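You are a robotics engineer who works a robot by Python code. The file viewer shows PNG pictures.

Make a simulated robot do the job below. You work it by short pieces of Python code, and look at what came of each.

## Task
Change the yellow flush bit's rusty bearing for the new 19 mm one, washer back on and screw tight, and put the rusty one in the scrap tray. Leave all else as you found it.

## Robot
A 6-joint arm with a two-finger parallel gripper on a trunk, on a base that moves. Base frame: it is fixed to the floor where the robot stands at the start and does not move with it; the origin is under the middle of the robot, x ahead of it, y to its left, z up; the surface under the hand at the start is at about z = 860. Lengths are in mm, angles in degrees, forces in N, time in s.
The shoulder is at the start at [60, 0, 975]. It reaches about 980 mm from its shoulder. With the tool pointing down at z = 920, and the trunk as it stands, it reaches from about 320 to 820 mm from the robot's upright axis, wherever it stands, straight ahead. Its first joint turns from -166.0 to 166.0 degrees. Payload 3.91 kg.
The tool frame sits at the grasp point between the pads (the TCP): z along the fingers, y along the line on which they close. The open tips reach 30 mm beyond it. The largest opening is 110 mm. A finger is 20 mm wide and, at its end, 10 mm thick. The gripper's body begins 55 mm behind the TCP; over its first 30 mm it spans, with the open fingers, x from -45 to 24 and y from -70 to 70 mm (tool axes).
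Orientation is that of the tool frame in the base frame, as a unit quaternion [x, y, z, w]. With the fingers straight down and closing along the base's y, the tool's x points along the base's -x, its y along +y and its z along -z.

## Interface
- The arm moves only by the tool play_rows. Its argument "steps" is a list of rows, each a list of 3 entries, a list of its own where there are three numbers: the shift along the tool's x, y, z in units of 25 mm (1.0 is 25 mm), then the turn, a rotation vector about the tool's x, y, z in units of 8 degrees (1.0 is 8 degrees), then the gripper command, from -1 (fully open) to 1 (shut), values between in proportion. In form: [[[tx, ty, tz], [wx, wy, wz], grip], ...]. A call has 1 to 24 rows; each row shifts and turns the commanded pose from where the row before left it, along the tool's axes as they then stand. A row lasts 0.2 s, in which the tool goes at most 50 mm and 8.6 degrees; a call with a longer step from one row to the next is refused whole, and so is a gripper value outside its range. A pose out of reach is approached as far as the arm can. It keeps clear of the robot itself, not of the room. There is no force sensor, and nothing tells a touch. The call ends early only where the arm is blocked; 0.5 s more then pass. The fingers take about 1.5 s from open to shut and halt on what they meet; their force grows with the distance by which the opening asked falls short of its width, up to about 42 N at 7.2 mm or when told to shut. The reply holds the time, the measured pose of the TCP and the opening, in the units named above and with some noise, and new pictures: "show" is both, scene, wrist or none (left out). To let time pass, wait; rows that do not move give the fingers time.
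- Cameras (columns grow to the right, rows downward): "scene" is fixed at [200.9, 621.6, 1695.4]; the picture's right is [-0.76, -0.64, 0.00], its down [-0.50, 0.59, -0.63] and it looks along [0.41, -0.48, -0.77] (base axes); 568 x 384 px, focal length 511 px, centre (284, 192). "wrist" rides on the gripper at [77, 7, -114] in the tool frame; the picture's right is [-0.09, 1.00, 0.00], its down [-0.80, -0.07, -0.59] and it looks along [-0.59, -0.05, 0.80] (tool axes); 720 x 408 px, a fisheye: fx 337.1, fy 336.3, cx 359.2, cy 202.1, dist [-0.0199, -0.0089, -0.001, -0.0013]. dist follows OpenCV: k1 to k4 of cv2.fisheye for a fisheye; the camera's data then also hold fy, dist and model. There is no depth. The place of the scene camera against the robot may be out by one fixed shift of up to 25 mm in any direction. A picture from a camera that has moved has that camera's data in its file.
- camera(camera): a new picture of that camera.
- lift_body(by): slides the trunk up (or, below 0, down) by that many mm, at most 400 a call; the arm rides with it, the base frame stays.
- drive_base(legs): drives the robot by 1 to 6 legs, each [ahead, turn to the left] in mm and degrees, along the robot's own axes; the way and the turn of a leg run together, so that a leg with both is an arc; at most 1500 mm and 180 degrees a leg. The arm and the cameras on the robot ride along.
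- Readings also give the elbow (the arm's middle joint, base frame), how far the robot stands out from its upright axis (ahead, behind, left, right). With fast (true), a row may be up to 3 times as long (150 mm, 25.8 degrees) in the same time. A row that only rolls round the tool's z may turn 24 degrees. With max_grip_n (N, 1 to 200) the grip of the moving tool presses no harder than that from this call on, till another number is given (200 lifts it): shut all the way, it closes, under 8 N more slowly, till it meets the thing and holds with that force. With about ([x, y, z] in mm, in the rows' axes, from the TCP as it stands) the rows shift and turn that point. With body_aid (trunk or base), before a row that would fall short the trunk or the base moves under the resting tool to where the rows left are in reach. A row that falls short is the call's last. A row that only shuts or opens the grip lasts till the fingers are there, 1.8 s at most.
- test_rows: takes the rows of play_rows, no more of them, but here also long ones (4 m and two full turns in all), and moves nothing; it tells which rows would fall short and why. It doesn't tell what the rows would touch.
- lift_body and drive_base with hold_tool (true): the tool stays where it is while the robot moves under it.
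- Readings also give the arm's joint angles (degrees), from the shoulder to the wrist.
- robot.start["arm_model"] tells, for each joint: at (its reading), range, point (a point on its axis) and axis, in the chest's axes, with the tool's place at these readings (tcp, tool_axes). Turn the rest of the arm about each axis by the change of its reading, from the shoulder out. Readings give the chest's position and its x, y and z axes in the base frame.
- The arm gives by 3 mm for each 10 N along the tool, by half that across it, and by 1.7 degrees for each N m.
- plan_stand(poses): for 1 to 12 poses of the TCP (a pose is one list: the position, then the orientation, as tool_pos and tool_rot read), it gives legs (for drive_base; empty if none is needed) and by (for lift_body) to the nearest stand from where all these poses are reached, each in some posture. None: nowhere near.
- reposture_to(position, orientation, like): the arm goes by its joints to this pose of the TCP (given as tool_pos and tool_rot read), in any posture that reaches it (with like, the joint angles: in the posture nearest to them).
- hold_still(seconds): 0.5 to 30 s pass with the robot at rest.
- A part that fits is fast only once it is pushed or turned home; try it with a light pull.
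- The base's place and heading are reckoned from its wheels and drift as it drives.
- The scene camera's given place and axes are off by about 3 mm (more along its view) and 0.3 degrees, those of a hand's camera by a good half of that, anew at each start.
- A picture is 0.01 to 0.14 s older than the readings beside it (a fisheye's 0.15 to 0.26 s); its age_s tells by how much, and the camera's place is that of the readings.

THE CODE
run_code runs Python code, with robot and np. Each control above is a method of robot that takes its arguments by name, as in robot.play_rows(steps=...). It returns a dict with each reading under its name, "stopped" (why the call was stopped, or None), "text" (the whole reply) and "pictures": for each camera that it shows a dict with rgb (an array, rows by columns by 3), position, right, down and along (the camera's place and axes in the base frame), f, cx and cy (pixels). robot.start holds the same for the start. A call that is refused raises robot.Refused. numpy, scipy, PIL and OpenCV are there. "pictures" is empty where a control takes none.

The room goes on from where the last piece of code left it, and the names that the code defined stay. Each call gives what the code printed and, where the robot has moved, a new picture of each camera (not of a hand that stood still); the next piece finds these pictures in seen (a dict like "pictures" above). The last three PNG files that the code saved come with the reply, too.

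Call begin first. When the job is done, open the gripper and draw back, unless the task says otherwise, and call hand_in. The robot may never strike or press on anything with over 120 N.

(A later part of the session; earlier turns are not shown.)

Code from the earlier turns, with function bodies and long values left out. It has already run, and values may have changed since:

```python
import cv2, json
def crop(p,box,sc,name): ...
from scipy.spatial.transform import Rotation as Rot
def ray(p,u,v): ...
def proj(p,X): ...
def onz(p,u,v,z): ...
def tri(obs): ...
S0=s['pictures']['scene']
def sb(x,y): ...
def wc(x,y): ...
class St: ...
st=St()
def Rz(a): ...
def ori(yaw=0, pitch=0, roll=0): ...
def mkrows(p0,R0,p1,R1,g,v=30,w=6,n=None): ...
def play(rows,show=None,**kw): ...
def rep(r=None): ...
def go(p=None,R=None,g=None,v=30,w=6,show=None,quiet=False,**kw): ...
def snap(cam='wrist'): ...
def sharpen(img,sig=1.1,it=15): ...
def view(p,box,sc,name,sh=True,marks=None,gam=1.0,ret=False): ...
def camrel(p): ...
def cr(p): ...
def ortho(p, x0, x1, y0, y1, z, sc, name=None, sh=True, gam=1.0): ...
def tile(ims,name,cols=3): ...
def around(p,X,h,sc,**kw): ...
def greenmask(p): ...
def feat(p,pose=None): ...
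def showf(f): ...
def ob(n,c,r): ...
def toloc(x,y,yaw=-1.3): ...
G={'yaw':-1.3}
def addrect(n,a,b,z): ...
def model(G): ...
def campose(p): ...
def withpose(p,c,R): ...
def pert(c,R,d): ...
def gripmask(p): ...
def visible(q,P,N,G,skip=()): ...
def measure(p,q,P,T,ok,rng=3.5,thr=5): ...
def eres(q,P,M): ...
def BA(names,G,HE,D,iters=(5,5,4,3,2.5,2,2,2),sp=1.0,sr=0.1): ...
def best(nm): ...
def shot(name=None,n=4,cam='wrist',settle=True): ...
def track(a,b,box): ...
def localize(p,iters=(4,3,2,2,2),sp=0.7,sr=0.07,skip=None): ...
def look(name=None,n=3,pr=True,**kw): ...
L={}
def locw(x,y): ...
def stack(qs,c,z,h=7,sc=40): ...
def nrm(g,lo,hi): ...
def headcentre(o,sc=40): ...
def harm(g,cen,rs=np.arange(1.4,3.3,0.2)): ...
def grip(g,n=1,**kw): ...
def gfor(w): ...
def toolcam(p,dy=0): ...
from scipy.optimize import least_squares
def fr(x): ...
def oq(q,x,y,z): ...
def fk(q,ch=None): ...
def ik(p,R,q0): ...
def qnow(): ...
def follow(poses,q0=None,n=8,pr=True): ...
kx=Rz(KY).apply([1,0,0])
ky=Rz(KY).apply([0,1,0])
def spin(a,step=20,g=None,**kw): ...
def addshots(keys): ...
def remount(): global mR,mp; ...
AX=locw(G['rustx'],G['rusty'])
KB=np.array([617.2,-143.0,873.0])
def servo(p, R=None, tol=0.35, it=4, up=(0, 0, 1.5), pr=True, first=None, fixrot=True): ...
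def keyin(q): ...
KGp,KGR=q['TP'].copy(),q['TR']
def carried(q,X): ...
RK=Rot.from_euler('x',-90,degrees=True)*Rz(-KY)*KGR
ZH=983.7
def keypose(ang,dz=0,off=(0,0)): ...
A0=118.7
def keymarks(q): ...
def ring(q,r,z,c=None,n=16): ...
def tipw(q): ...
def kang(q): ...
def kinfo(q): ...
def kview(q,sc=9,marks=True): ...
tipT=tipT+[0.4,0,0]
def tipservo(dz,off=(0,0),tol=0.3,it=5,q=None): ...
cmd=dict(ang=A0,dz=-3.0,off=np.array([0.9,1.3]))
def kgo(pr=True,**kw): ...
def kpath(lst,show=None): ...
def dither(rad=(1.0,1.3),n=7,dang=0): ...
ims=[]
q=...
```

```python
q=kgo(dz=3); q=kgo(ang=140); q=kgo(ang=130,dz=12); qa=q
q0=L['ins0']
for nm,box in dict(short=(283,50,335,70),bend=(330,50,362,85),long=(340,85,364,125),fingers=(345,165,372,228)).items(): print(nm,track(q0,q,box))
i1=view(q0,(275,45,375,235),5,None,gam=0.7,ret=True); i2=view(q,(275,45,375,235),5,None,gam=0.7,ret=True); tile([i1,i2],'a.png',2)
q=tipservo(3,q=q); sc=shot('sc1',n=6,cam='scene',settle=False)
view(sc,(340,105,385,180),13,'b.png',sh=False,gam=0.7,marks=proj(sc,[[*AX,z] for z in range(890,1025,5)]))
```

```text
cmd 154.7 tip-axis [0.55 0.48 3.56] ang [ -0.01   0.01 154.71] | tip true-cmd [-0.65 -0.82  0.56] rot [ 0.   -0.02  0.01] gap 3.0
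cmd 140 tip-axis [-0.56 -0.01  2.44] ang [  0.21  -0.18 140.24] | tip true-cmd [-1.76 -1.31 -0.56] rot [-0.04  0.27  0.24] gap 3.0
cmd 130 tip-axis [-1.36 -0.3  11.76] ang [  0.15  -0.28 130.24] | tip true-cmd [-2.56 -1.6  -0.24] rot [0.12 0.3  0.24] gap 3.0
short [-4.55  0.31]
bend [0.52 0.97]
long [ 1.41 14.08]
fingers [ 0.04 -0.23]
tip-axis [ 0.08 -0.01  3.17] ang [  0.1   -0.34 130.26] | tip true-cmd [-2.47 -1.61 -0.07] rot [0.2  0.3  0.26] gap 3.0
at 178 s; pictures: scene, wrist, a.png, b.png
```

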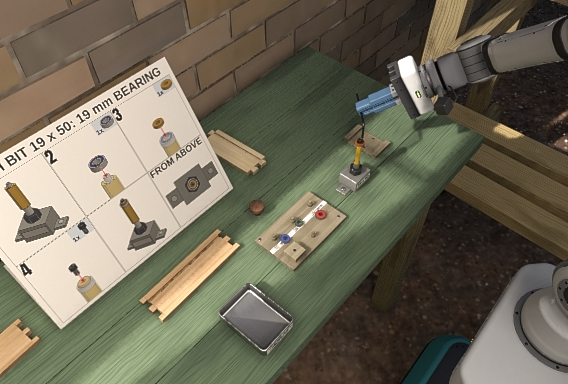

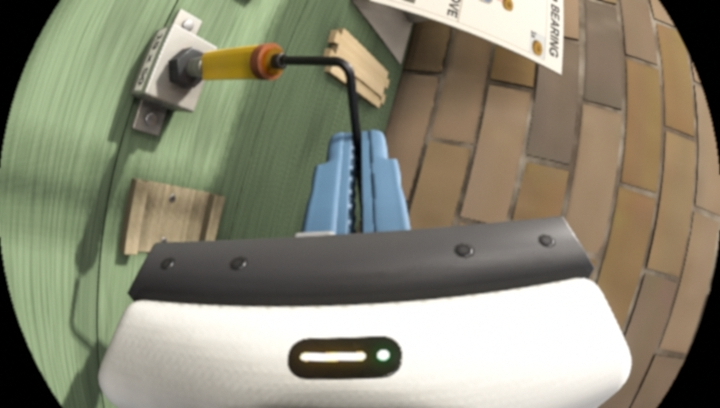

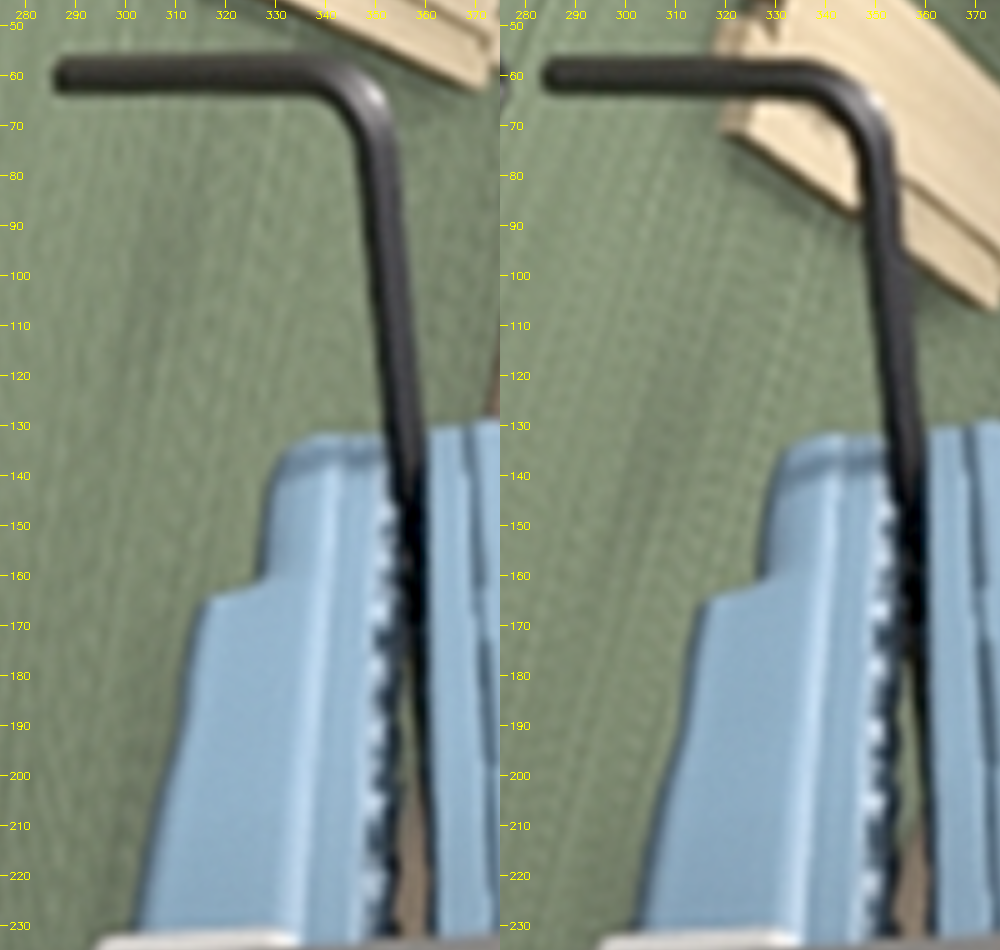

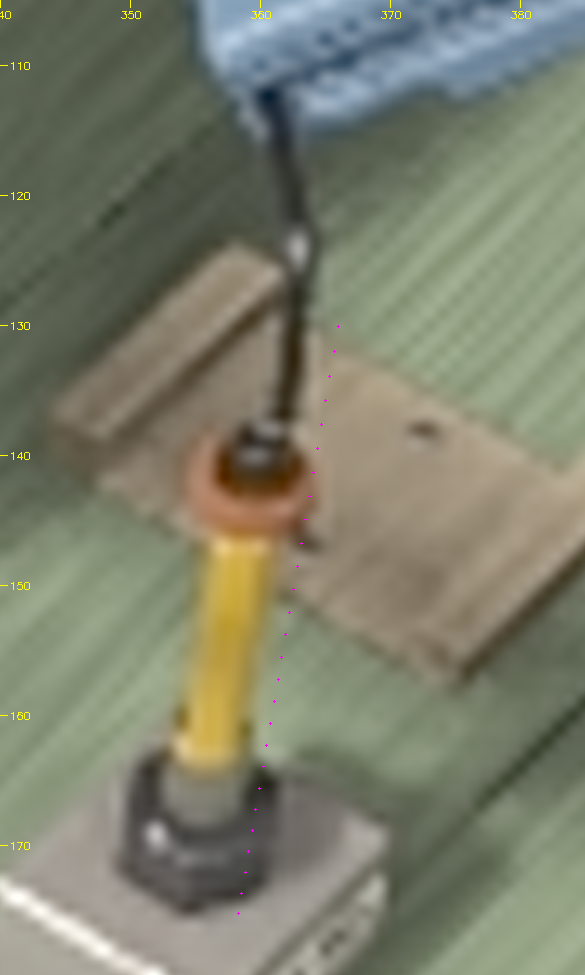

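```python
SB=dict(S0); SB['img']=S0['rgb'].astype(np.float32); SB['gm']=np.zeros((408,720),bool)
P,T,N=model(G); c0,R0=campose(SB); d=np.array([7.,0,0,0,0,0]); mk=lambda dd: withpose(SB,*pert(c0,R0,dd))
W=1/np.array([15]*3+[.3]*3)**2
for rng in (4,3,3,2,1.5,1.5,1.5):
    q_=mk(d); M=measure(SB,q_,P,T,visible(q_,P,N,G,('rust','blue','red','hole')),rng); r=eres(q_,P,M); J=np.stack([(eres(mk(d+0.01*e),P,M)-r)/0.01 for e in np.eye(6)],1)
    w=0.3/(1+(r/(rng*0.7))**2); d=d-np.linalg.solve(J.T@(J*w[:,None])+np.diag(W),J.T@(r*w)+W*d)
print(d,len(M),np.median(abs(r*M[:,5]))); SD=d.copy()
def scal(p): return withpose(p,*pert(*campose(p),SD))
s1=scal(sc)
def keypts(q,x=(0,0,0,0),n=1):
    # x: slip along tool x, z, turn in the pad plane, roll about the long arm
    B=KGR.inv().apply(KB-KGp)+[0.3,-.4,0]; a=KGR.inv().apply(kx); b=KGR.inv().apply(ky); c=B-45*a
    R=Rot.from_euler('y',x[2],degrees=True)*Rot.from_rotvec(a*x[3],degrees=True); c2=c+[x[0],0,x[1]]
    a=R.apply(a);b=R.apply(b);B=c2+45*a
    if q is None: return B,a,b
    return q['TP']+q['TR'].apply(B),q['TR'].apply(a),q['TR'].apply(b)
B,a,b=keypts(q)
view(s1,(335,85,385,180),11,'b.png',sh=False,gam=0.7,marks=np.vstack([proj(s1,[[*AX,z] for z in range(890,985,5)]),ring(s1,9.5,977),proj(s1,[B-t*a for t in range(0,93,4)]+[B+t*b for t in range(2,35,4)])]))
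```

```text
[10.68  6.43 -3.66  0.04 -0.07 -0.29] 268 0.3222004175186124
at 178 s; pictures: b.png
```

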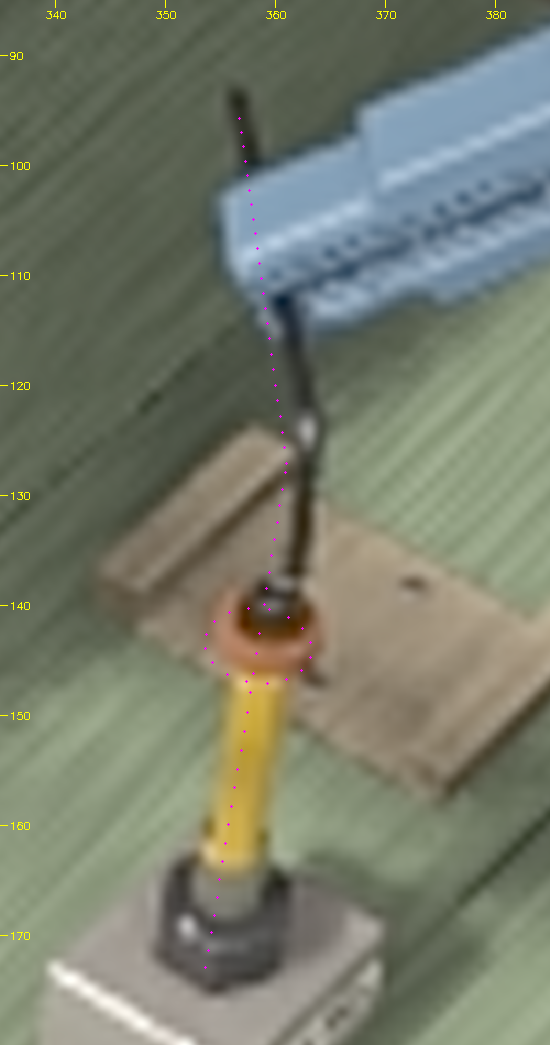

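```python
# local pixel offset of the scene camera at the bit's top, from the rusty ring's outline
def samp(img,uv): return cv2.remap(img.astype(np.float32),uv[...,0].astype(np.float32),uv[...,1].astype(np.float32),cv2.INTER_CUBIC)
SBc=scal(SB)
a_=np.radians(np.arange(0,360,10)); c_=proj(SBc,[*AX,974.5])[0]; print(c_)
rr=np.arange(3,8.5,0.1); pts=[]
c1=c_+[0.8,-1.4]
for a in a_:
    pr=samp(SB['img'],(c1+rr[:,None]*[np.cos(a),np.sin(a)])[None])[0]; ch=(pr[:,0]-pr[:,1])/(pr.sum(1)); g=-np.gradient(cv2.GaussianBlur(ch[None],(0,0),2)[0]); j=np.argmax(g); 
    if not 55<np.degrees(a)<140: pts.append(c1+rr[j]*np.array([np.cos(a),np.sin(a)]))
pts=np.array(pts); r=least_squares(lambda x:np.hypot((pts[:,0]-x[0])/x[2],(pts[:,1]-x[1])/x[3])-1,[*c1,5,5],loss='soft_l1',f_scale=0.03); print(r.x)
SOFF=r.x[:2]-c_; print(SOFF)
def scal(p):
    q=withpose(p,*pert(*campose(p),SD)); q['cx']=p['cx']+SOFF[0]; q['cy']=p['cy']+SOFF[1]; return q
def ridge(p,X,T,half=4,bg=None):
    uv=proj(p,X); t=proj(p,X+T)-uv; t/=np.linalg.norm(t,axis=1)[:,None]; n=np.c_[-t[:,1],t[:,0]]
    ss=np.arange(-half,half+.01,0.2); out=[]
    for u,nn in zip(uv,n):
        for it in range(3):
            C=(u+ss[:,None]*nn)[None]; pr=samp(p['img'],C)[0].mean(1)
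            if bg is not None:
                b=samp(bg,C)[0].mean(1); b=b*np.median((pr/b)[np.r_[:5,-5:0]])
            else: b=np.interp(ss,[ss[2],ss[-3]],[pr[:5].mean(),pr[-5:].mean()])
            al=np.clip(1-(pr/b)**1.5-0.15,0,0.55); u=u+nn*(al@ss)/max(al.sum(),1e-6)
        out.append(np.r_[u,nn])
    return np.array(out)
KX=np.array([0,0,2.9,0.])
def fitkey(q,s1,x0,tipuv=None,pr=True):
    x=np.array(x0,float); ts=np.arange(12,27,2.); tl=np.r_[np.arange(10,30,3.)]; te=np.arange(82,91,2.)
    for it in range(2):
        B,a,b=keypts(q,x)
        def pts(B,a,b): return B+ts[:,None]*b,B-tl[:,None]*a,B-te[:,None]*a
        Ps,Pl,Pe=pts(B,a,b)
        ms=ridge(s1,Ps,b,3.5,SB['img']); ml=ridge(s1,np.vstack([Pl,Pe]),a,3.5,SB['img']); ws=ridge(q,Ps,b,9); wl=ridge(q,Pl,a,9)
        def f(x,parts=False):
            B,a,b=keypts(q,x); Ps,Pl,Pe=pts(B,a,b); e=lambda p,X,m:((proj(p,X)-m[:,:2])*m[:,2:]).sum(1)
            o=[e(s1,Ps,ms)/.2,e(s1,np.vstack([Pl,Pe]),ml)/.3,e(q,Ps,ws)/.3,e(q,Pl,wl)/1.5,x/[1,1.,5,5]]
            if tipuv is not None: o.append((proj(q,B+34.3*b)[0,:1]-tipuv)/0.15)
            return o if parts else np.concatenate(o)
        x=least_squares(f,x,loss='soft_l1').x
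    if pr:
        for o in f(x,True): print(o.round(1))
    return x
B,a,b=keypts(None,KX); print(B+34.3*b, tipT)
s1=scal(sc)
x=fitkey(q,s1,KX,tipuv=286.6-2.0); print(x); B,a,b=keypts(None,x); print(B+34.3*b)
B,a,b=keypts(q,x)
view(s1,(335,85,385,180),11,'b.png',sh=False,gam=0.7,marks=np.vstack([proj(s1,[[*AX,z] for z in range(890,985,5)]),ring(s1,9.5,977),proj(s1,[B-t*a for t in range(0,93,4)]+[B+t*b for t in range(2,35,4)])]))
```

```text
[358.26 144.56]
[359.45 143.33   4.4    4.91]
[ 1.18 -1.23]
[ 46.16 -29.62  41.59] [ 45.44 -29.62  43.89]
[-7.3 -1.4 -0.4 -0.2  0.5  0.5 -0.2 -0.4]
[ 0.4  0.6  1.   0.5  0.4  0.3  1.1 -0.1 -0.  -0.  -0.2 -0.4]
[ 0.4 -0.4 -0.2 -0.4  0.   0.1  0.   0.3]
[ 0.8  0.1 -1.  -0.3 -0.4 -0.4 -0.4]
[-0.1 -0.2  0.6  0.1]
[0.3]
[-0.08 -0.17  2.96  0.75]
[ 46.07 -29.84  40.98]
at 178 s; pictures: b.png
```

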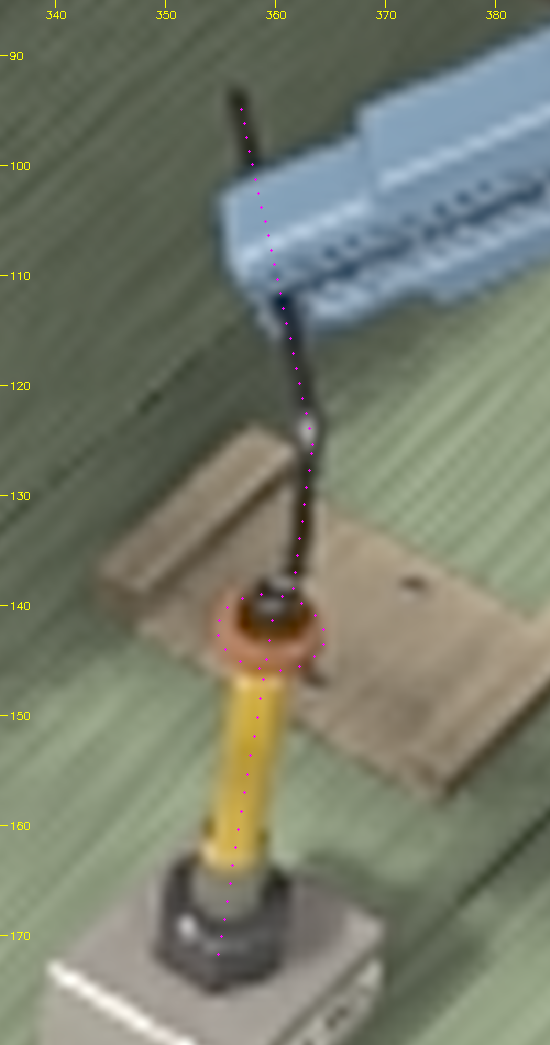

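```python
SOFF[0]-=0.2
def setkey(x):
    global KX,tipT,RK
    KX=np.array(x); B,a,b=keypts(None,x); tipT=B+34.3*b
    RK=Rot.from_matrix(np.array([a,np.cross(-b,a),-b]))   # tool axes -> key axes (x to the bend, z up)
    print('KX',KX,'tipT',tipT)
def keymarks(q):
    B,a,b=keypts(q,KX); return proj(q,[B-t*a for t in range(8,45,4)]+[B+t*b for t in range(6,33,4)]+[B+34.3*b])
setkey(fitkey(q,scal(sc),x,tipuv=284.6,pr=False))
def sview(q,sc_=11,box=(345,112,378,152)):
    s1=scal(shot(None,n=5,cam='scene',settle=False)); B,a,b=keypts(q,KX)
    return view(s1,box,sc_,None,sh=False,gam=0.7,ret=True,marks=proj(s1,[B-t*a for t in range(0,45,4)]+[B+t*b for t in range(2,35,4)]+[[*AX,z] for z in(ZH,ZH-5,ZH-10,ZH-15,ZH-20)]))
q=kgo(ang=A0,dz=4,off=np.array([2.0,1.5])); q=tipservo(1.5,q=q,it=7)
cmd['off']=(st.p+st.R.apply(tipT))[:2]-AX; cmd['dz']=(st.p+st.R.apply(tipT))[2]-ZH; print(cmd)
ims=[kview(q,7),sview(q)]
q=kgo(dz=cmd['dz']-3); ims+=[kview(q,7),sview(q)]
tile(ims,'a.png',2)
```

```text
KX [-0.01 -0.6   3.02  0.49] tipT [ 46.17 -29.76  40.64]
cmd 118.7 tip-axis [0.12 0.39 3.22] ang [  0.34   0.11 118.83] | tip true-cmd [-1.88 -1.11 -0.78] rot [-0.26  0.25  0.13] gap 3.0
tip-axis [0.15 0.24 1.72] ang [  0.34   0.11 118.86] | tip true-cmd [-1.88 -1.28  0.27] rot [-0.26  0.25  0.16] gap 3.0
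{'ang': 118.7, 'dz': np.float64(1.4491244739757576), 'off': array([2.03, 1.52])}
cmd 118.7 tip-axis [ 0.15 -0.22 -0.68] ang [ -0.01  -0.22 118.7 ] | tip true-cmd [-1.88 -1.74  0.87] rot [0.2 0.1 0. ] gap 3.0
at 187 s; pictures: scene, wrist, a.png
```

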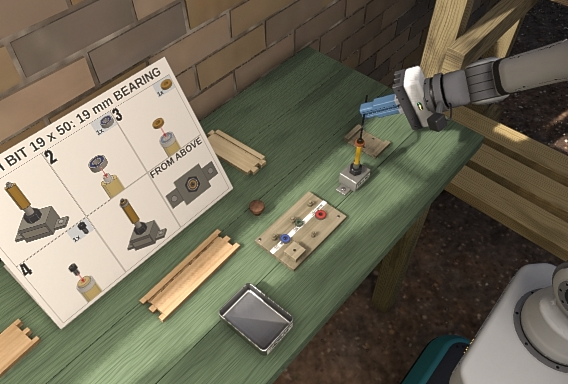

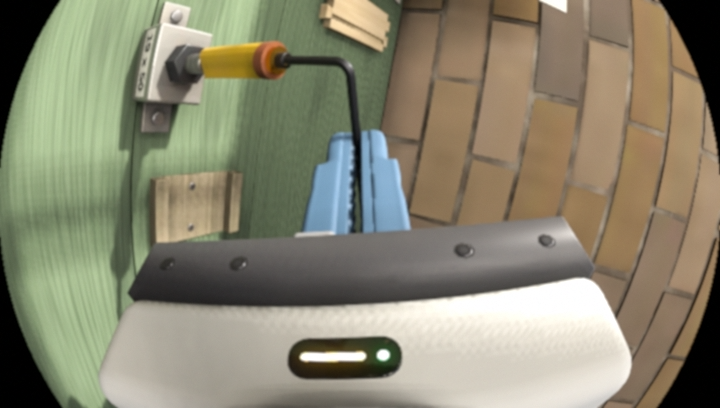

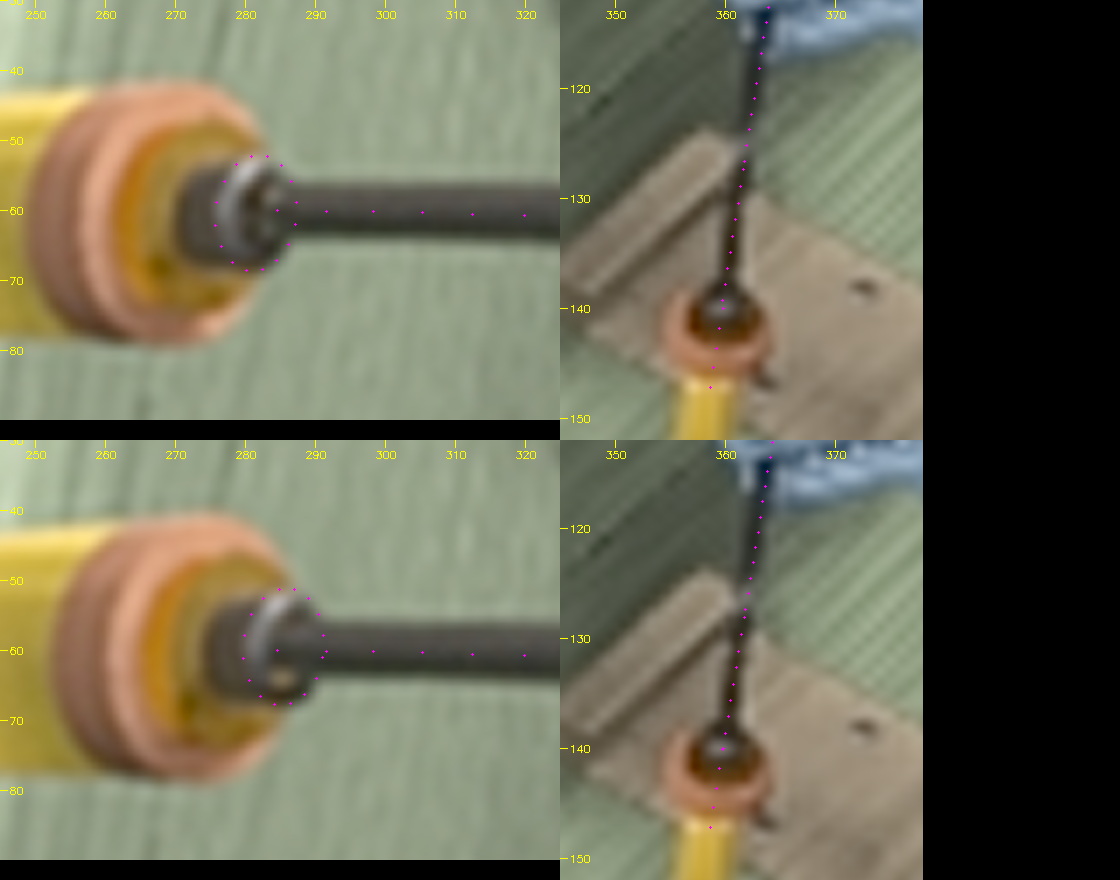

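```python
cmd['dz']=-2.0; ims=[]
for da in (0,3,-6,-3):
    q=dither(rad=(1.0,1.3),n=6,dang=da); ims+=[kview(q,6)]
    if q['TP'][2]-q['cp'][2]<-0.3 and tipw(q)[2]-ZH<-1.6: break
ims.append(sview(q,9))
tile(ims,'a.png',3)
```

```text
cmd 118.7 tip-axis [ 0.05 -0.22 -1.72] ang [  0.21   0.11 118.67] | tip true-cmd [-1.98 -1.74  0.28] rot [-0.2   0.13 -0.03] gap 3.0
cmd 121.7 tip-axis [ 0.34 -0.15 -2.58] ang [  0.18  -0.19 121.78] | tip true-cmd [-1.69 -1.66 -0.58] rot [0.06 0.25 0.09] gap 3.0
at 194 s; pictures: scene, wrist, a.png
```

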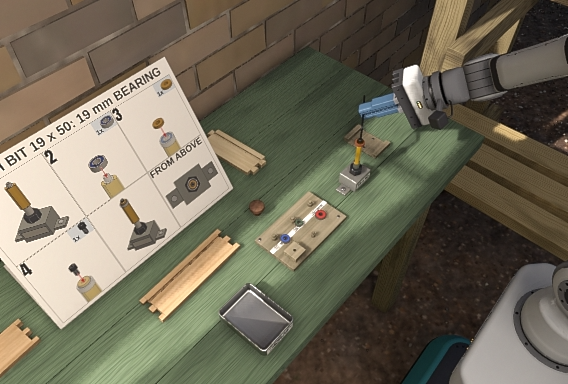

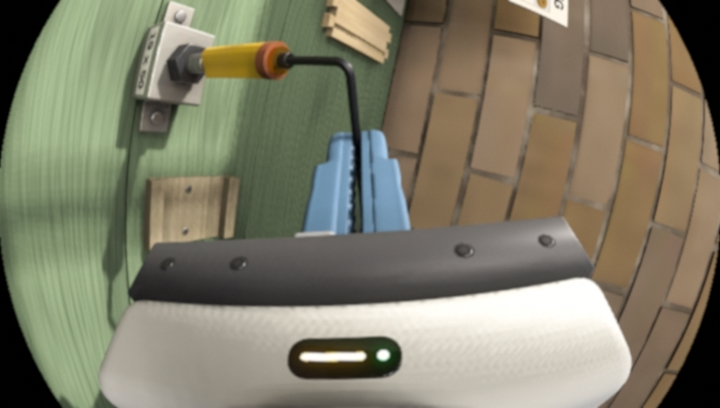

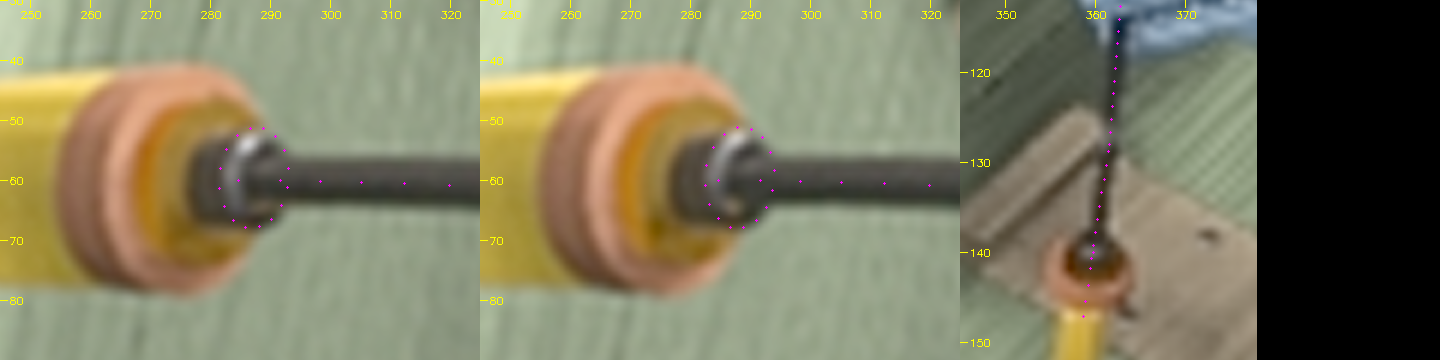

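```python
ims=[]
q=kgo(dz=-3.3,ang=119.5); ims.append(kview(q,6))
q=kgo(dz=-4.5); ims.append(kview(q,6)); ims.append(sview(q,9))
o0=cmd['off'].copy(); lx=Rz(cmd['ang']).apply([1,0,0])[:2]
q=kgo(off=o0+1.5*lx); ims.append(kview(q,6))
q=kgo(off=o0-1.5*lx); ims.append(kview(q,6))
q=kgo(off=o0); ims.append(sview(q,9))
tile(ims,'a.png',3)
```

```text
cmd 119.5 tip-axis [-0.25 -0.26 -2.37] ang [ -0.06  -0.11 119.65] | tip true-cmd [-2.28 -1.78  0.93] rot [0.13 0.   0.14] gap 3.0
cmd 119.5 tip-axis [-0.16 -0.41 -2.56] ang [ -0.17  -0.43 119.66] | tip true-cmd [-2.19 -1.92  1.94] rot [0.46 0.06 0.16] gap 3.0
cmd 119.5 tip-axis [-0.04 -0.27 -3.1 ] ang [ -0.21  -0.08 119.48] | tip true-cmd [-1.33 -3.09  1.4 ] rot [ 0.17 -0.14 -0.02] gap 3.0
cmd 119.5 tip-axis [-0.1  -0.39 -3.17] ang [ -0.12  -0.51 119.81] | tip true-cmd [-2.87 -0.6   1.33] rot [0.5  0.15 0.31] gap 3.0
cmd 119.5 tip-axis [ 0.06 -0.16 -3.26] ang [ -0.06  -0.24 119.65] | tip true-cmd [-1.97 -1.68  1.24] rot [0.24 0.07 0.15] gap 3.0
at 198 s; pictures: scene, wrist, a.png
```

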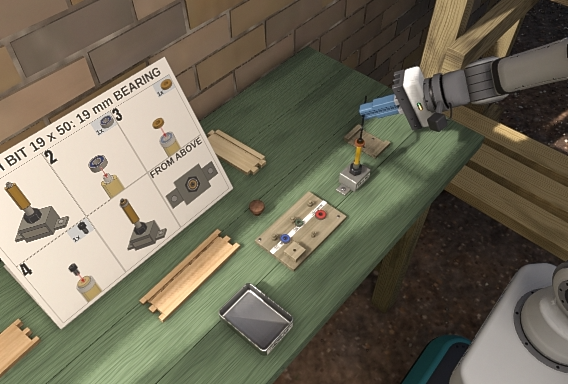

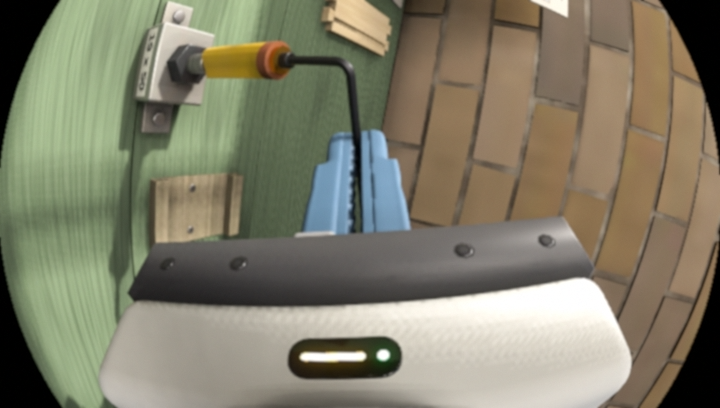

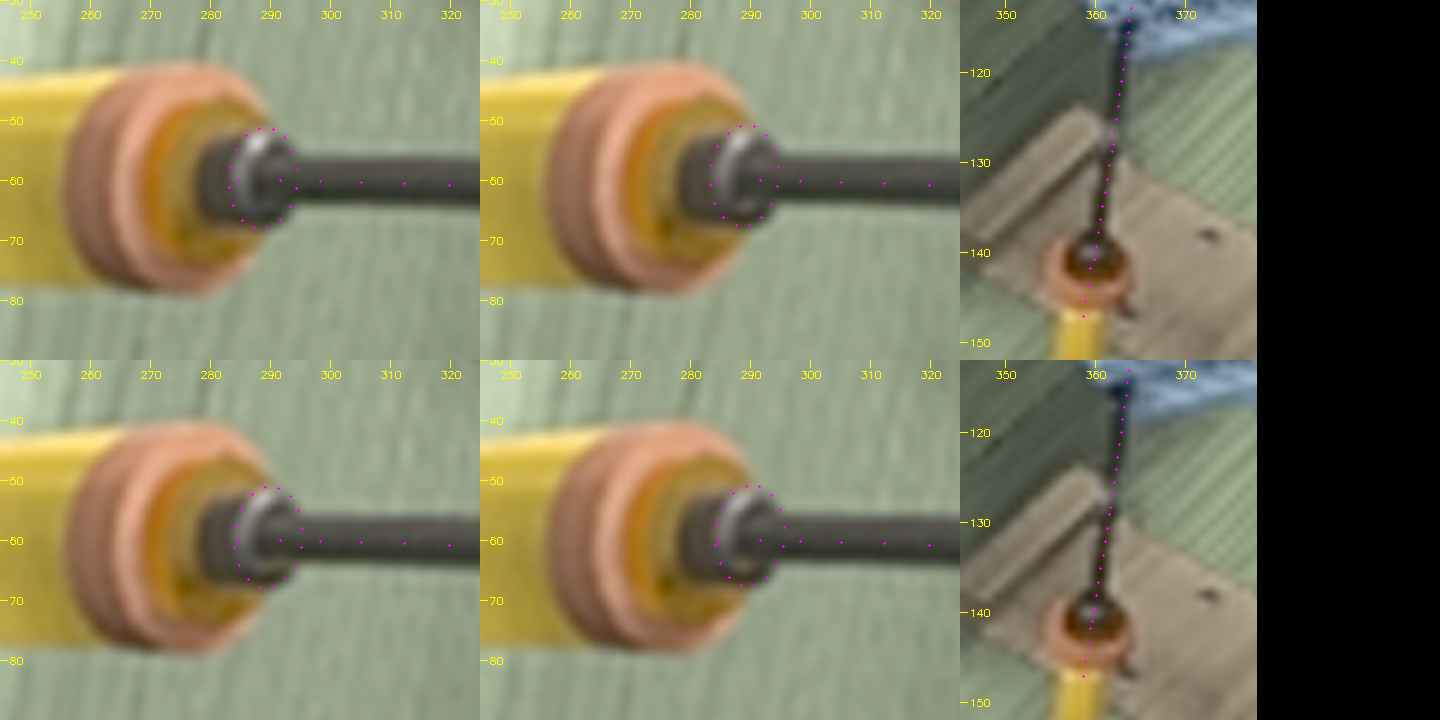

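```python
ims=[]
def kfit(q,pr=True):
    s1=scal(shot(None,n=3,cam='scene',settle=False)); x=fitkey(q,s1,KX,pr=False); B,a,b=keypts(q,x)
    if pr: print('    fit',x,'key angle',round(np.degrees(np.arctan2(a[1],a[0])),1),'short',b,'tip',B+34.3*b-[*AX,ZH])
    return x
for i in range(6):
    q=kgo(ang=cmd['ang']+2); 
    if i%2: ims+=[kview(q,6),sview(q,6,(340,90,380,150))]; kfit(q)
    if abs(kang(q)[2]-cmd['ang'])>2: break
tile(ims,'a.png',2)
```

```text
cmd 121.5 tip-axis [-0.03 -0.46 -2.97] ang [ -0.06  -0.54 121.49] | tip true-cmd [-2.06 -1.98  1.53] rot [ 0.49  0.23 -0.01] gap 3.0
cmd 123.5 tip-axis [-0.02 -0.3  -2.97] ang [ -0.01  -0.53 123.54] | tip true-cmd [-2.05 -1.82  1.53] rot [0.45 0.29 0.04] gap 3.0
    fit [ 0.08 -0.    2.81  1.68] key angle 123.4 short [-0.02 -0.01 -1.  ] tip [-0.06 -0.33 -3.34]
cmd 125.5 tip-axis [ 0.01 -0.19 -2.89] ang [  0.03  -0.55 125.32] | tip true-cmd [-2.02 -1.7   1.61] rot [ 0.43  0.34 -0.18] gap 3.0
cmd 127.5 tip-axis [ 0.13  2.47 -2.59] ang [ -0.1   -0.44 127.43] | tip true-cmd [-1.9   0.96  1.91] rot [ 0.41  0.19 -0.07] gap 3.0
    fit [ 0.39 -1.94  3.17  0.58] key angle 127.6 short [-0.01  0.01 -1.  ] tip [-1.21  2.09 -1.88]
cmd 129.5 tip-axis [ 0.1  -0.19 -2.97] ang [  0.11  -0.6  129.3 ] | tip true-cmd [-1.93 -1.71  1.53] rot [ 0.39  0.47 -0.2 ] gap 3.0
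cmd 131.5 tip-axis [ 0.24 -0.21 -3.1 ] ang [ -0.04  -0.49 131.29] | tip true-cmd [-1.79 -1.73  1.4 ] rot [ 0.4   0.29 -0.21] gap 3.0
    fit [ 0.09 -0.53  3.16  0.55] key angle 131.4 short [-0.01  0.01 -1.  ] tip [ 0.11 -0.15 -3.08]
at 205 s; pictures: scene, wrist, a.png
```

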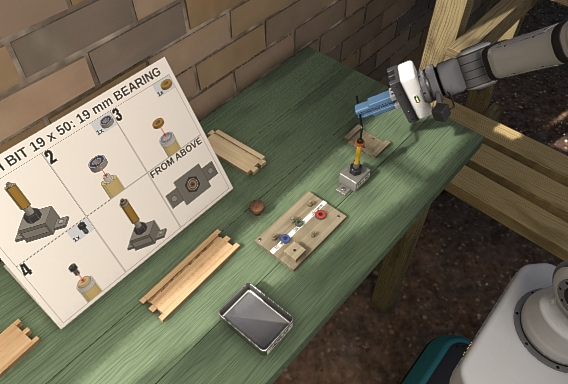

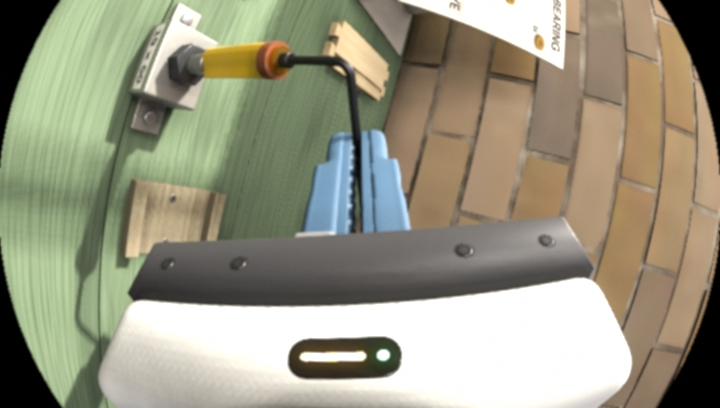

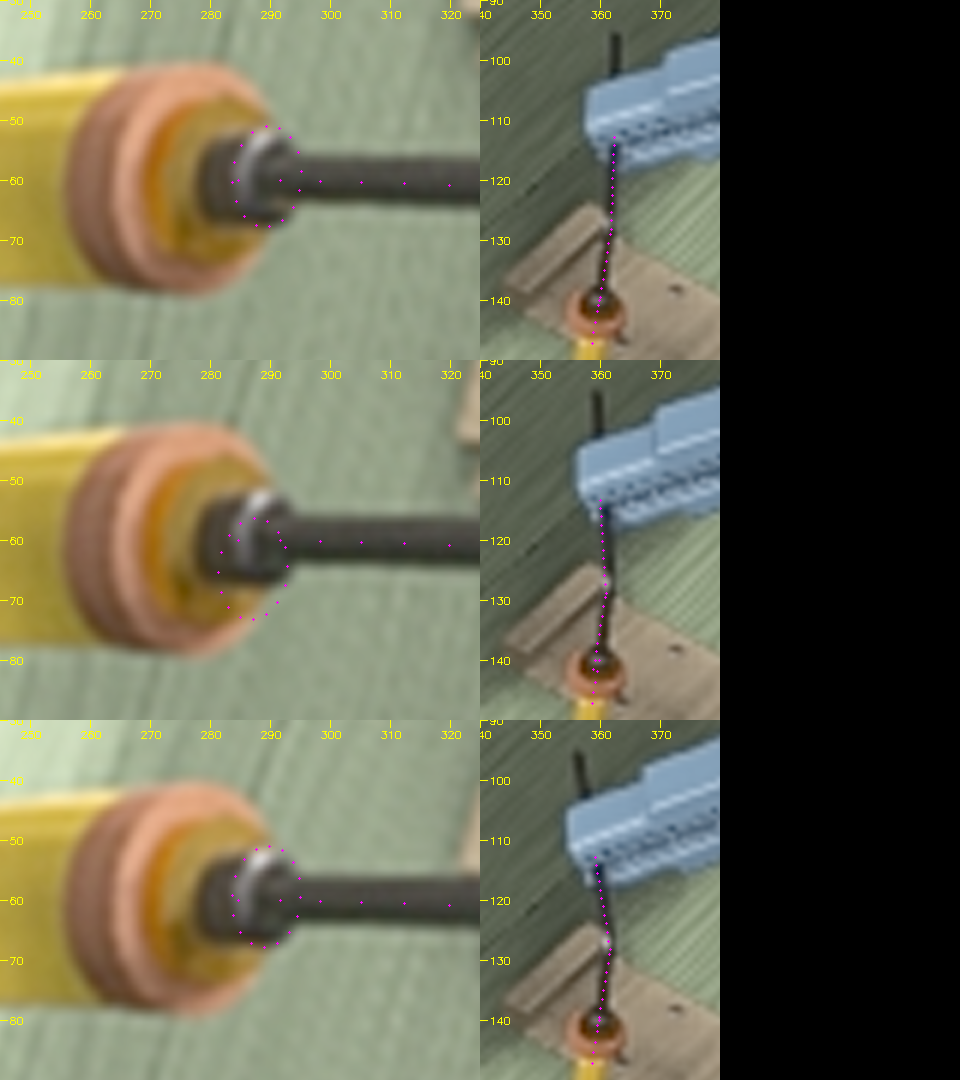

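```python
_loc=localize
def localize(p,**kw):
    q=_loc(p,**kw); P,T,N=model(G)
    def score(q): 
        if len(q['M'])<5: return 0
        r=eres(q,P,q['M'])*q['M'][:,5]; return np.exp(-r**2/0.5).sum()
    if 'iters' not in kw:
        q2=_loc(p,iters=(7,6,4,3,2,2),**kw)
        if score(q2)>score(q)*1.03: q=q2
    return q
ims=[]
for i in range(9):
    q=kgo(ang=cmd['ang']+2); 
    if i%3==2: ims+=[kview(q,6),sview(q,6,(335,90,380,150))]; x=kfit(q)
    if abs(kang(q)[2]-cmd['ang'])>1.5: break
tile(ims,'a.png',2)
```

```text
cmd 133.5 tip-axis [ 0.39 -0.04 -3.22] ang [ -0.1   -0.34 133.29] | tip true-cmd [-1.64 -1.55  1.28] rot [ 0.32  0.16 -0.21] gap 3.0
cmd 135.5 tip-axis [-0.12 -0.41 -3.03] ang [ -0.07  -0.63 135.27] | tip true-cmd [-2.15 -1.92  1.47] rot [ 0.49  0.4  -0.23] gap 3.0
cmd 137.5 tip-axis [-0.19 -0.46 -2.93] ang [ -0.12  -0.34 137.19] | tip true-cmd [-2.22 -1.97  1.57] rot [ 0.32  0.17 -0.31] gap 3.0
    fit [ 0.05 -0.56  2.89 -0.27] key angle 137.1 short [ 0.01  0.01 -1.  ] tip [ 0.19 -0.02 -2.99]
cmd 139.5 tip-axis [-0.06 -0.55 -3.25] ang [  0.07  -0.52 139.44] | tip true-cmd [-2.09 -2.07  1.25] rot [ 0.28  0.44 -0.06] gap 3.0
cmd 141.5 tip-axis [-0.2  -0.45 -3.26] ang [ -0.05  -0.37 141.48] | tip true-cmd [-2.23 -1.97  1.24] rot [ 0.27  0.26 -0.02] gap 3.0
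cmd 143.5 tip-axis [-0.03 -0.68 -3.13] ang [ -0.27  -0.77 143.46] | tip true-cmd [-2.06 -2.2   1.37] rot [ 0.68  0.46 -0.04] gap 3.0
    fit [ 0.11 -1.    2.75 -1.04] key angle 143.2 short [ 0.01  0.03 -1.  ] tip [ 0.38 -0.04 -3.02]
cmd 145.5 tip-axis [-0.36 -0.61 -3.13] ang [  0.19  -0.47 145.4 ] | tip true-cmd [-2.38 -2.13  1.37] rot [ 0.11  0.49 -0.1 ] gap 3.0
cmd 147.5 tip-axis [-0.31 -0.84 -3.11] ang [  0.07  -0.41 147.41] | tip true-cmd [-2.34 -2.35  1.39] rot [ 0.16  0.38 -0.09] gap 3.0
cmd 149.5 tip-axis [-0.18 -0.69 -3.08] ang [  0.05  -0.51 149.45] | tip true-cmd [-2.2  -2.21  1.42] rot [ 0.22  0.47 -0.05] gap 3.0
    fit [ 0.05 -1.2   2.91 -2.21] key angle 149.4 short [ 0.02  0.04 -1.  ] tip [ 0.37  0.35 -2.79]
at 215 s; pictures: scene, wrist, a.png
```

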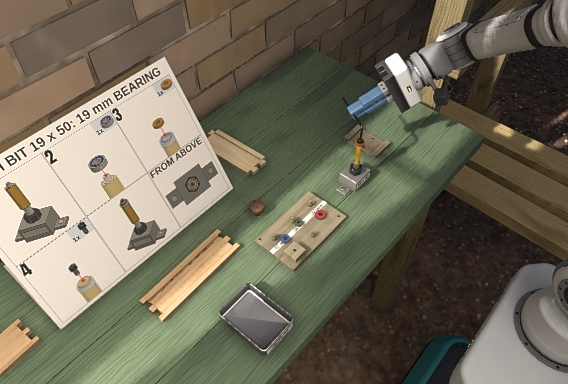

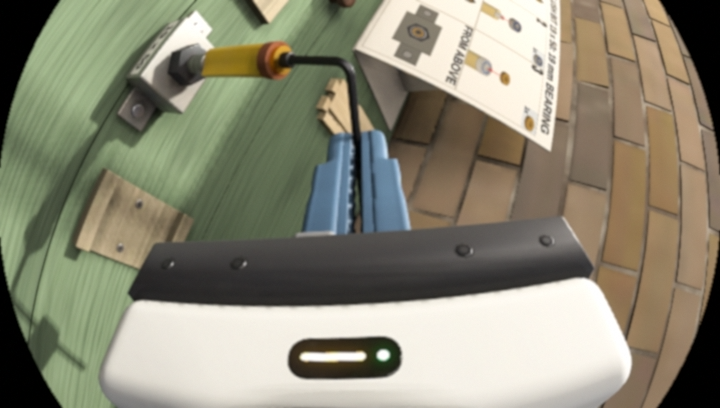

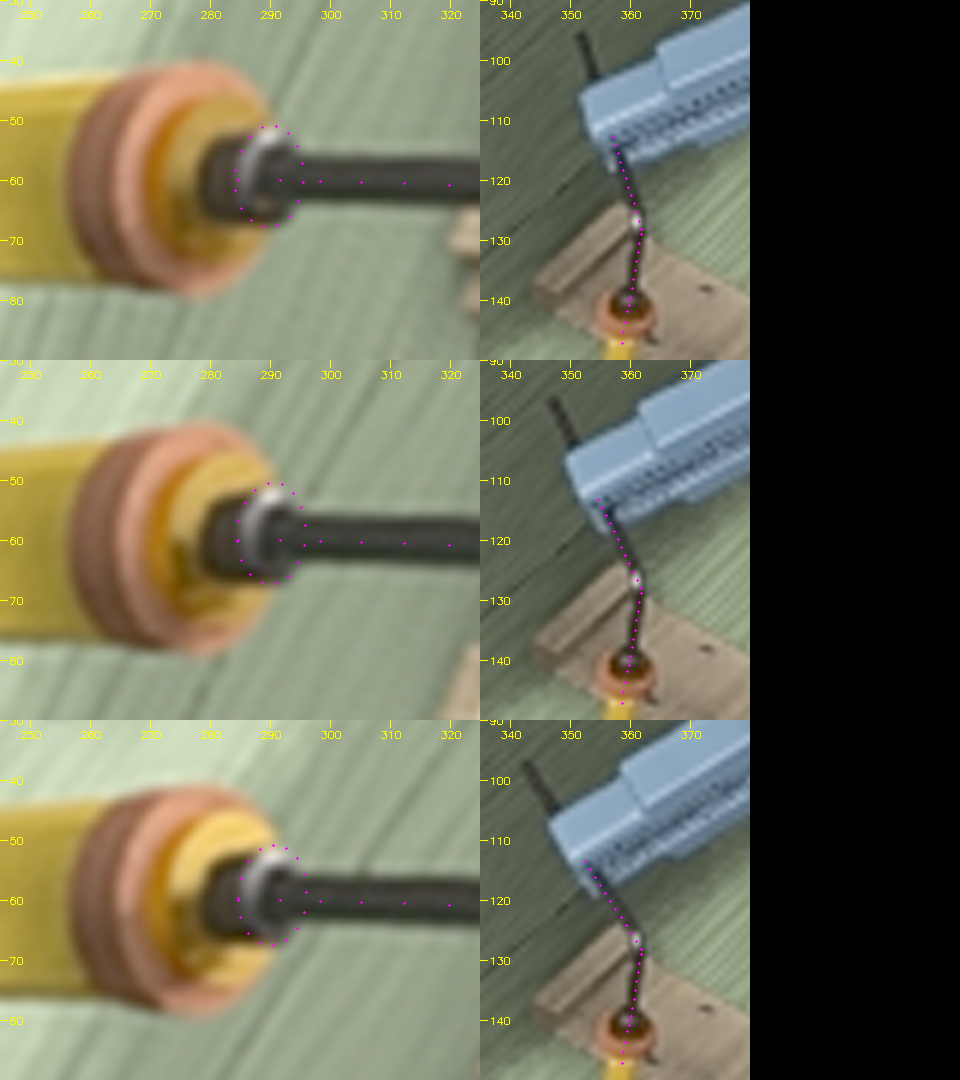

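```python
ims=[]
for i in range(14):
    q=kgo(ang=cmd['ang']+3); 
    if i%5==3: ims+=[kview(q,6),sview(q,6,(315,90,380,175))]; x=kfit(q)
    if abs(kang(q)[2]-cmd['ang'])>1.2: break
tile(ims,'a.png',2); rep()
```

```text
cmd 152.5 tip-axis [ 0.16 -0.42 -3.44] ang [ -0.08  -0.78 152.7 ] | tip true-cmd [-1.87 -1.94  1.06] rot [0.43 0.66 0.2 ] gap 3.0
cmd 155.5 tip-axis [ 0.06 -0.2  -3.03] ang [ -0.02  -0.68 155.26] | tip true-cmd [-1.97 -1.71  1.47] rot [ 0.3   0.61 -0.24] gap 3.0
cmd 158.5 tip-axis [ 0.12 -0.45 -3.16] ang [ -0.1   -0.57 158.22] | tip true-cmd [-1.91 -1.97  1.34] rot [ 0.3   0.49 -0.28] gap 3.0
cmd 161.5 tip-axis [ 0.12 -0.42 -3.29] ang [ -0.17  -0.6  161.44] | tip true-cmd [-1.91 -1.94  1.21] rot [ 0.35  0.52 -0.06] gap 3.0
    fit [ 0.08 -1.69  2.71 -2.14] key angle 161.2 short [ 0.01  0.05 -1.  ] tip [ 0.34  0.38 -2.83]
cmd 164.5 tip-axis [ 0.25 -0.34 -2.99] ang [  0.02  -0.85 164.43] | tip true-cmd [-1.78 -1.85  1.51] rot [ 0.21  0.82 -0.07] gap 3.0
cmd 167.5 tip-axis [ 0.17 -0.14 -2.97] ang [ -0.12  -0.52 167.52] | tip true-cmd [-1.86 -1.66  1.53] rot [0.23 0.49 0.02] gap 3.0
cmd 170.5 tip-axis [ 0.07 -0.13 -3.16] ang [ -0.14  -0.75 170.39] | tip true-cmd [-1.96 -1.65  1.34] rot [ 0.26  0.72 -0.11] gap 3.0
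cmd 173.5 tip-axis [ 0.33 -0.35 -3.44] ang [ -0.19  -0.85 173.7 ] | tip true-cmd [-1.7  -1.86  1.06] rot [0.28 0.82 0.2 ] gap 3.0
cmd 176.5 tip-axis [ 0.26 -0.34 -3.08] ang [ -0.13  -0.93 176.73] | tip true-cmd [-1.77 -1.86  1.42] rot [0.19 0.92 0.23] gap 3.0
    fit [ 0.31 -2.4   1.95 -1.81] key angle 175.8 short [-0.    0.04 -1.  ] tip [ 0.23  0.22 -2.58]
cmd 179.5 tip-axis [ 0.43 -0.41 -3.05] ang [ -0.18  -0.95 179.46] | tip true-cmd [-1.6  -1.93  1.45] rot [ 0.19  0.95 -0.04] gap 3.0
cmd 182.5 tip-axis [ 0.25 -0.46 -3.3 ] ang [  -0.24   -0.8  -177.6 ] | tip true-cmd [-1.78 -1.98  1.2 ] rot [ 0.21  0.81 -0.1 ] gap 3.0
t 226.9 pos [582.3, -35.9, 1028.3] err [-0.31  0.34  1.63] rerr [0.24 0.89 0.02] gap 3.0 q [22.4, 30.4, 0.0, 93.5, 53.8, 89.7, -40.7]
at 227 s; pictures: scene, wrist, a.png
```

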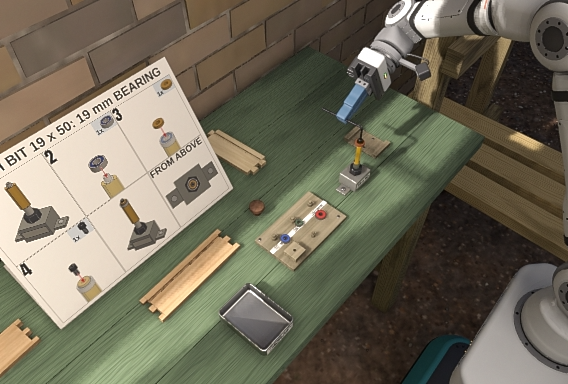

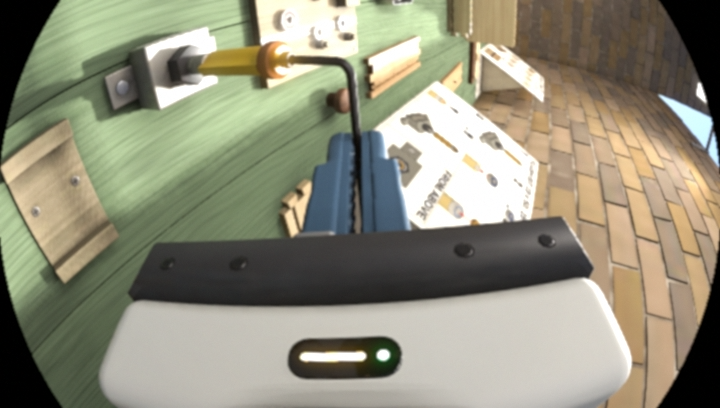

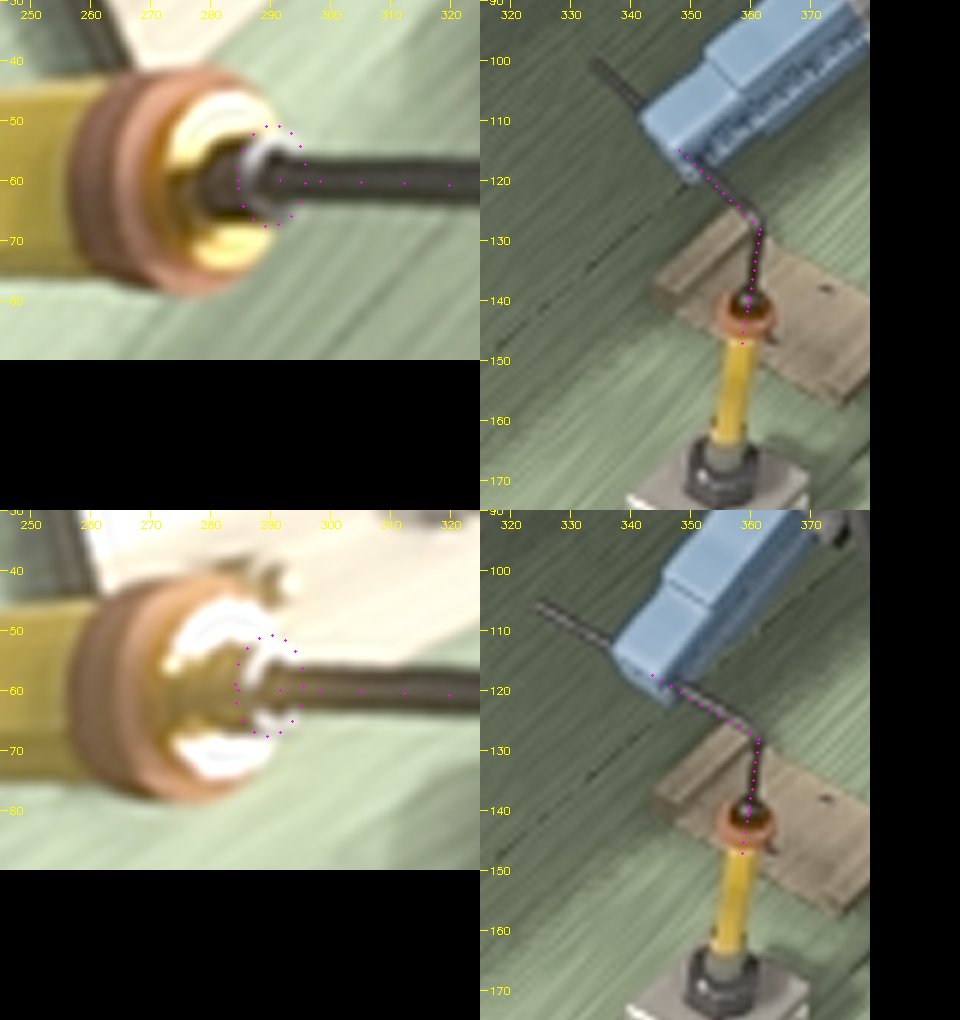

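```python
def kang(q):
    e=(q['TR']*RK.inv()).as_euler('xyz',degrees=True); e[2]=(e[2]-cmd['ang']+180)%360-180+cmd['ang']; return e
follow([keypose(a,-4) for a in (195,204,208)])
for a in (187,191.5,196,200,204): q=kgo(ang=a)
rep()
q=kgo(ang=202.5)
q=kgo(dz=-1); q=kgo(dz=2); q=kgo(dz=8); x=kfit(q)
tile([kview(q,7),sview(q,7,(305,90,380,150))],'a.png',2)
```

```text
[ 584.  -28. 1027.] [ 20.  34.  86.  48.  98. -44.] min|j5| 90.0 maxstep 1.0 e 0.0
[ 585.  -20. 1027.] [ 18.  37.  81.  45. 104. -47.] min|j5| 98.0 maxstep 1.0 e 0.0
[ 585.  -17. 1027.] [ 17.  39.  79.  43. 106. -48.] min|j5| 104.0 maxstep 0.0 e 0.0
cmd 187 tip-axis [ 0.49 -0.43 -3.27] ang [ -0.34  -0.79 186.87] | tip true-cmd [-1.54 -1.94  1.23] rot [ 0.24  0.82 -0.13] gap 3.0
cmd 191.5 tip-axis [ 0.44 -0.56 -3.28] ang [ -0.4   -0.8  191.32] | tip true-cmd [-1.59 -2.08  1.22] rot [ 0.23  0.87 -0.18] gap 3.0
cmd 196 tip-axis [ 0.34 -0.69 -3.06] ang [ -0.29  -0.61 195.86] | tip true-cmd [-1.69 -2.2   1.44] rot [ 0.11  0.67 -0.14] gap 3.0
cmd 200 tip-axis [ 0.35 -0.42 -2.63] ang [ -0.36  -0.77 199.9 ] | tip true-cmd [-1.67 -1.94  1.87] rot [ 0.07  0.85 -0.1 ] gap 3.0
cmd 204 tip-axis [ 0.36 -0.51 -3.08] ang [ -0.58  -0.62 203.93] | tip true-cmd [-1.67 -2.02  1.42] rot [ 0.27  0.8  -0.08] gap 3.0
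t 232.8 pos [585.4, -18.2, 1027.6] err [-1.61  0.24  0.93] rerr [0.23 0.83 0.05] gap 3.0 q [17.5, 37.8, 0.0, 80.6, 44.8, 104.1, -46.0]
cmd 202.5 tip-axis [ 0.31 -0.56 -2.77] ang [ -0.28  -0.98 202.52] | tip true-cmd [-1.72 -2.08  1.73] rot [-0.11  1.01  0.01] gap 3.0
cmd 202.5 tip-axis [-0.01 -0.37 -2.59] ang [ -0.01  -0.59 202.6 ] | tip true-cmd [-2.04 -1.89 -1.59] rot [-0.22  0.55  0.1 ] gap 3.0
cmd 202.5 tip-axis [ 1.82 -0.15  1.07] ang [ -0.09  -0.49 202.41] | tip true-cmd [-0.21 -1.67 -0.93] rot [-0.1   0.49 -0.09] gap 3.0
cmd 202.5 tip-axis [ 2.26 -0.31  7.36] ang [ -0.15  -0.51 202.42] | tip true-cmd [ 0.23 -1.83 -0.64] rot [-0.05  0.53 -0.08] gap 3.0
    fit [ 0.12 -1.    3.5  -0.08] key angle -157.2 short [-0.02  0.01 -1.  ] tip [ 2.11 -0.72  7.75]
at 237 s; pictures: scene, wrist, a.png
```

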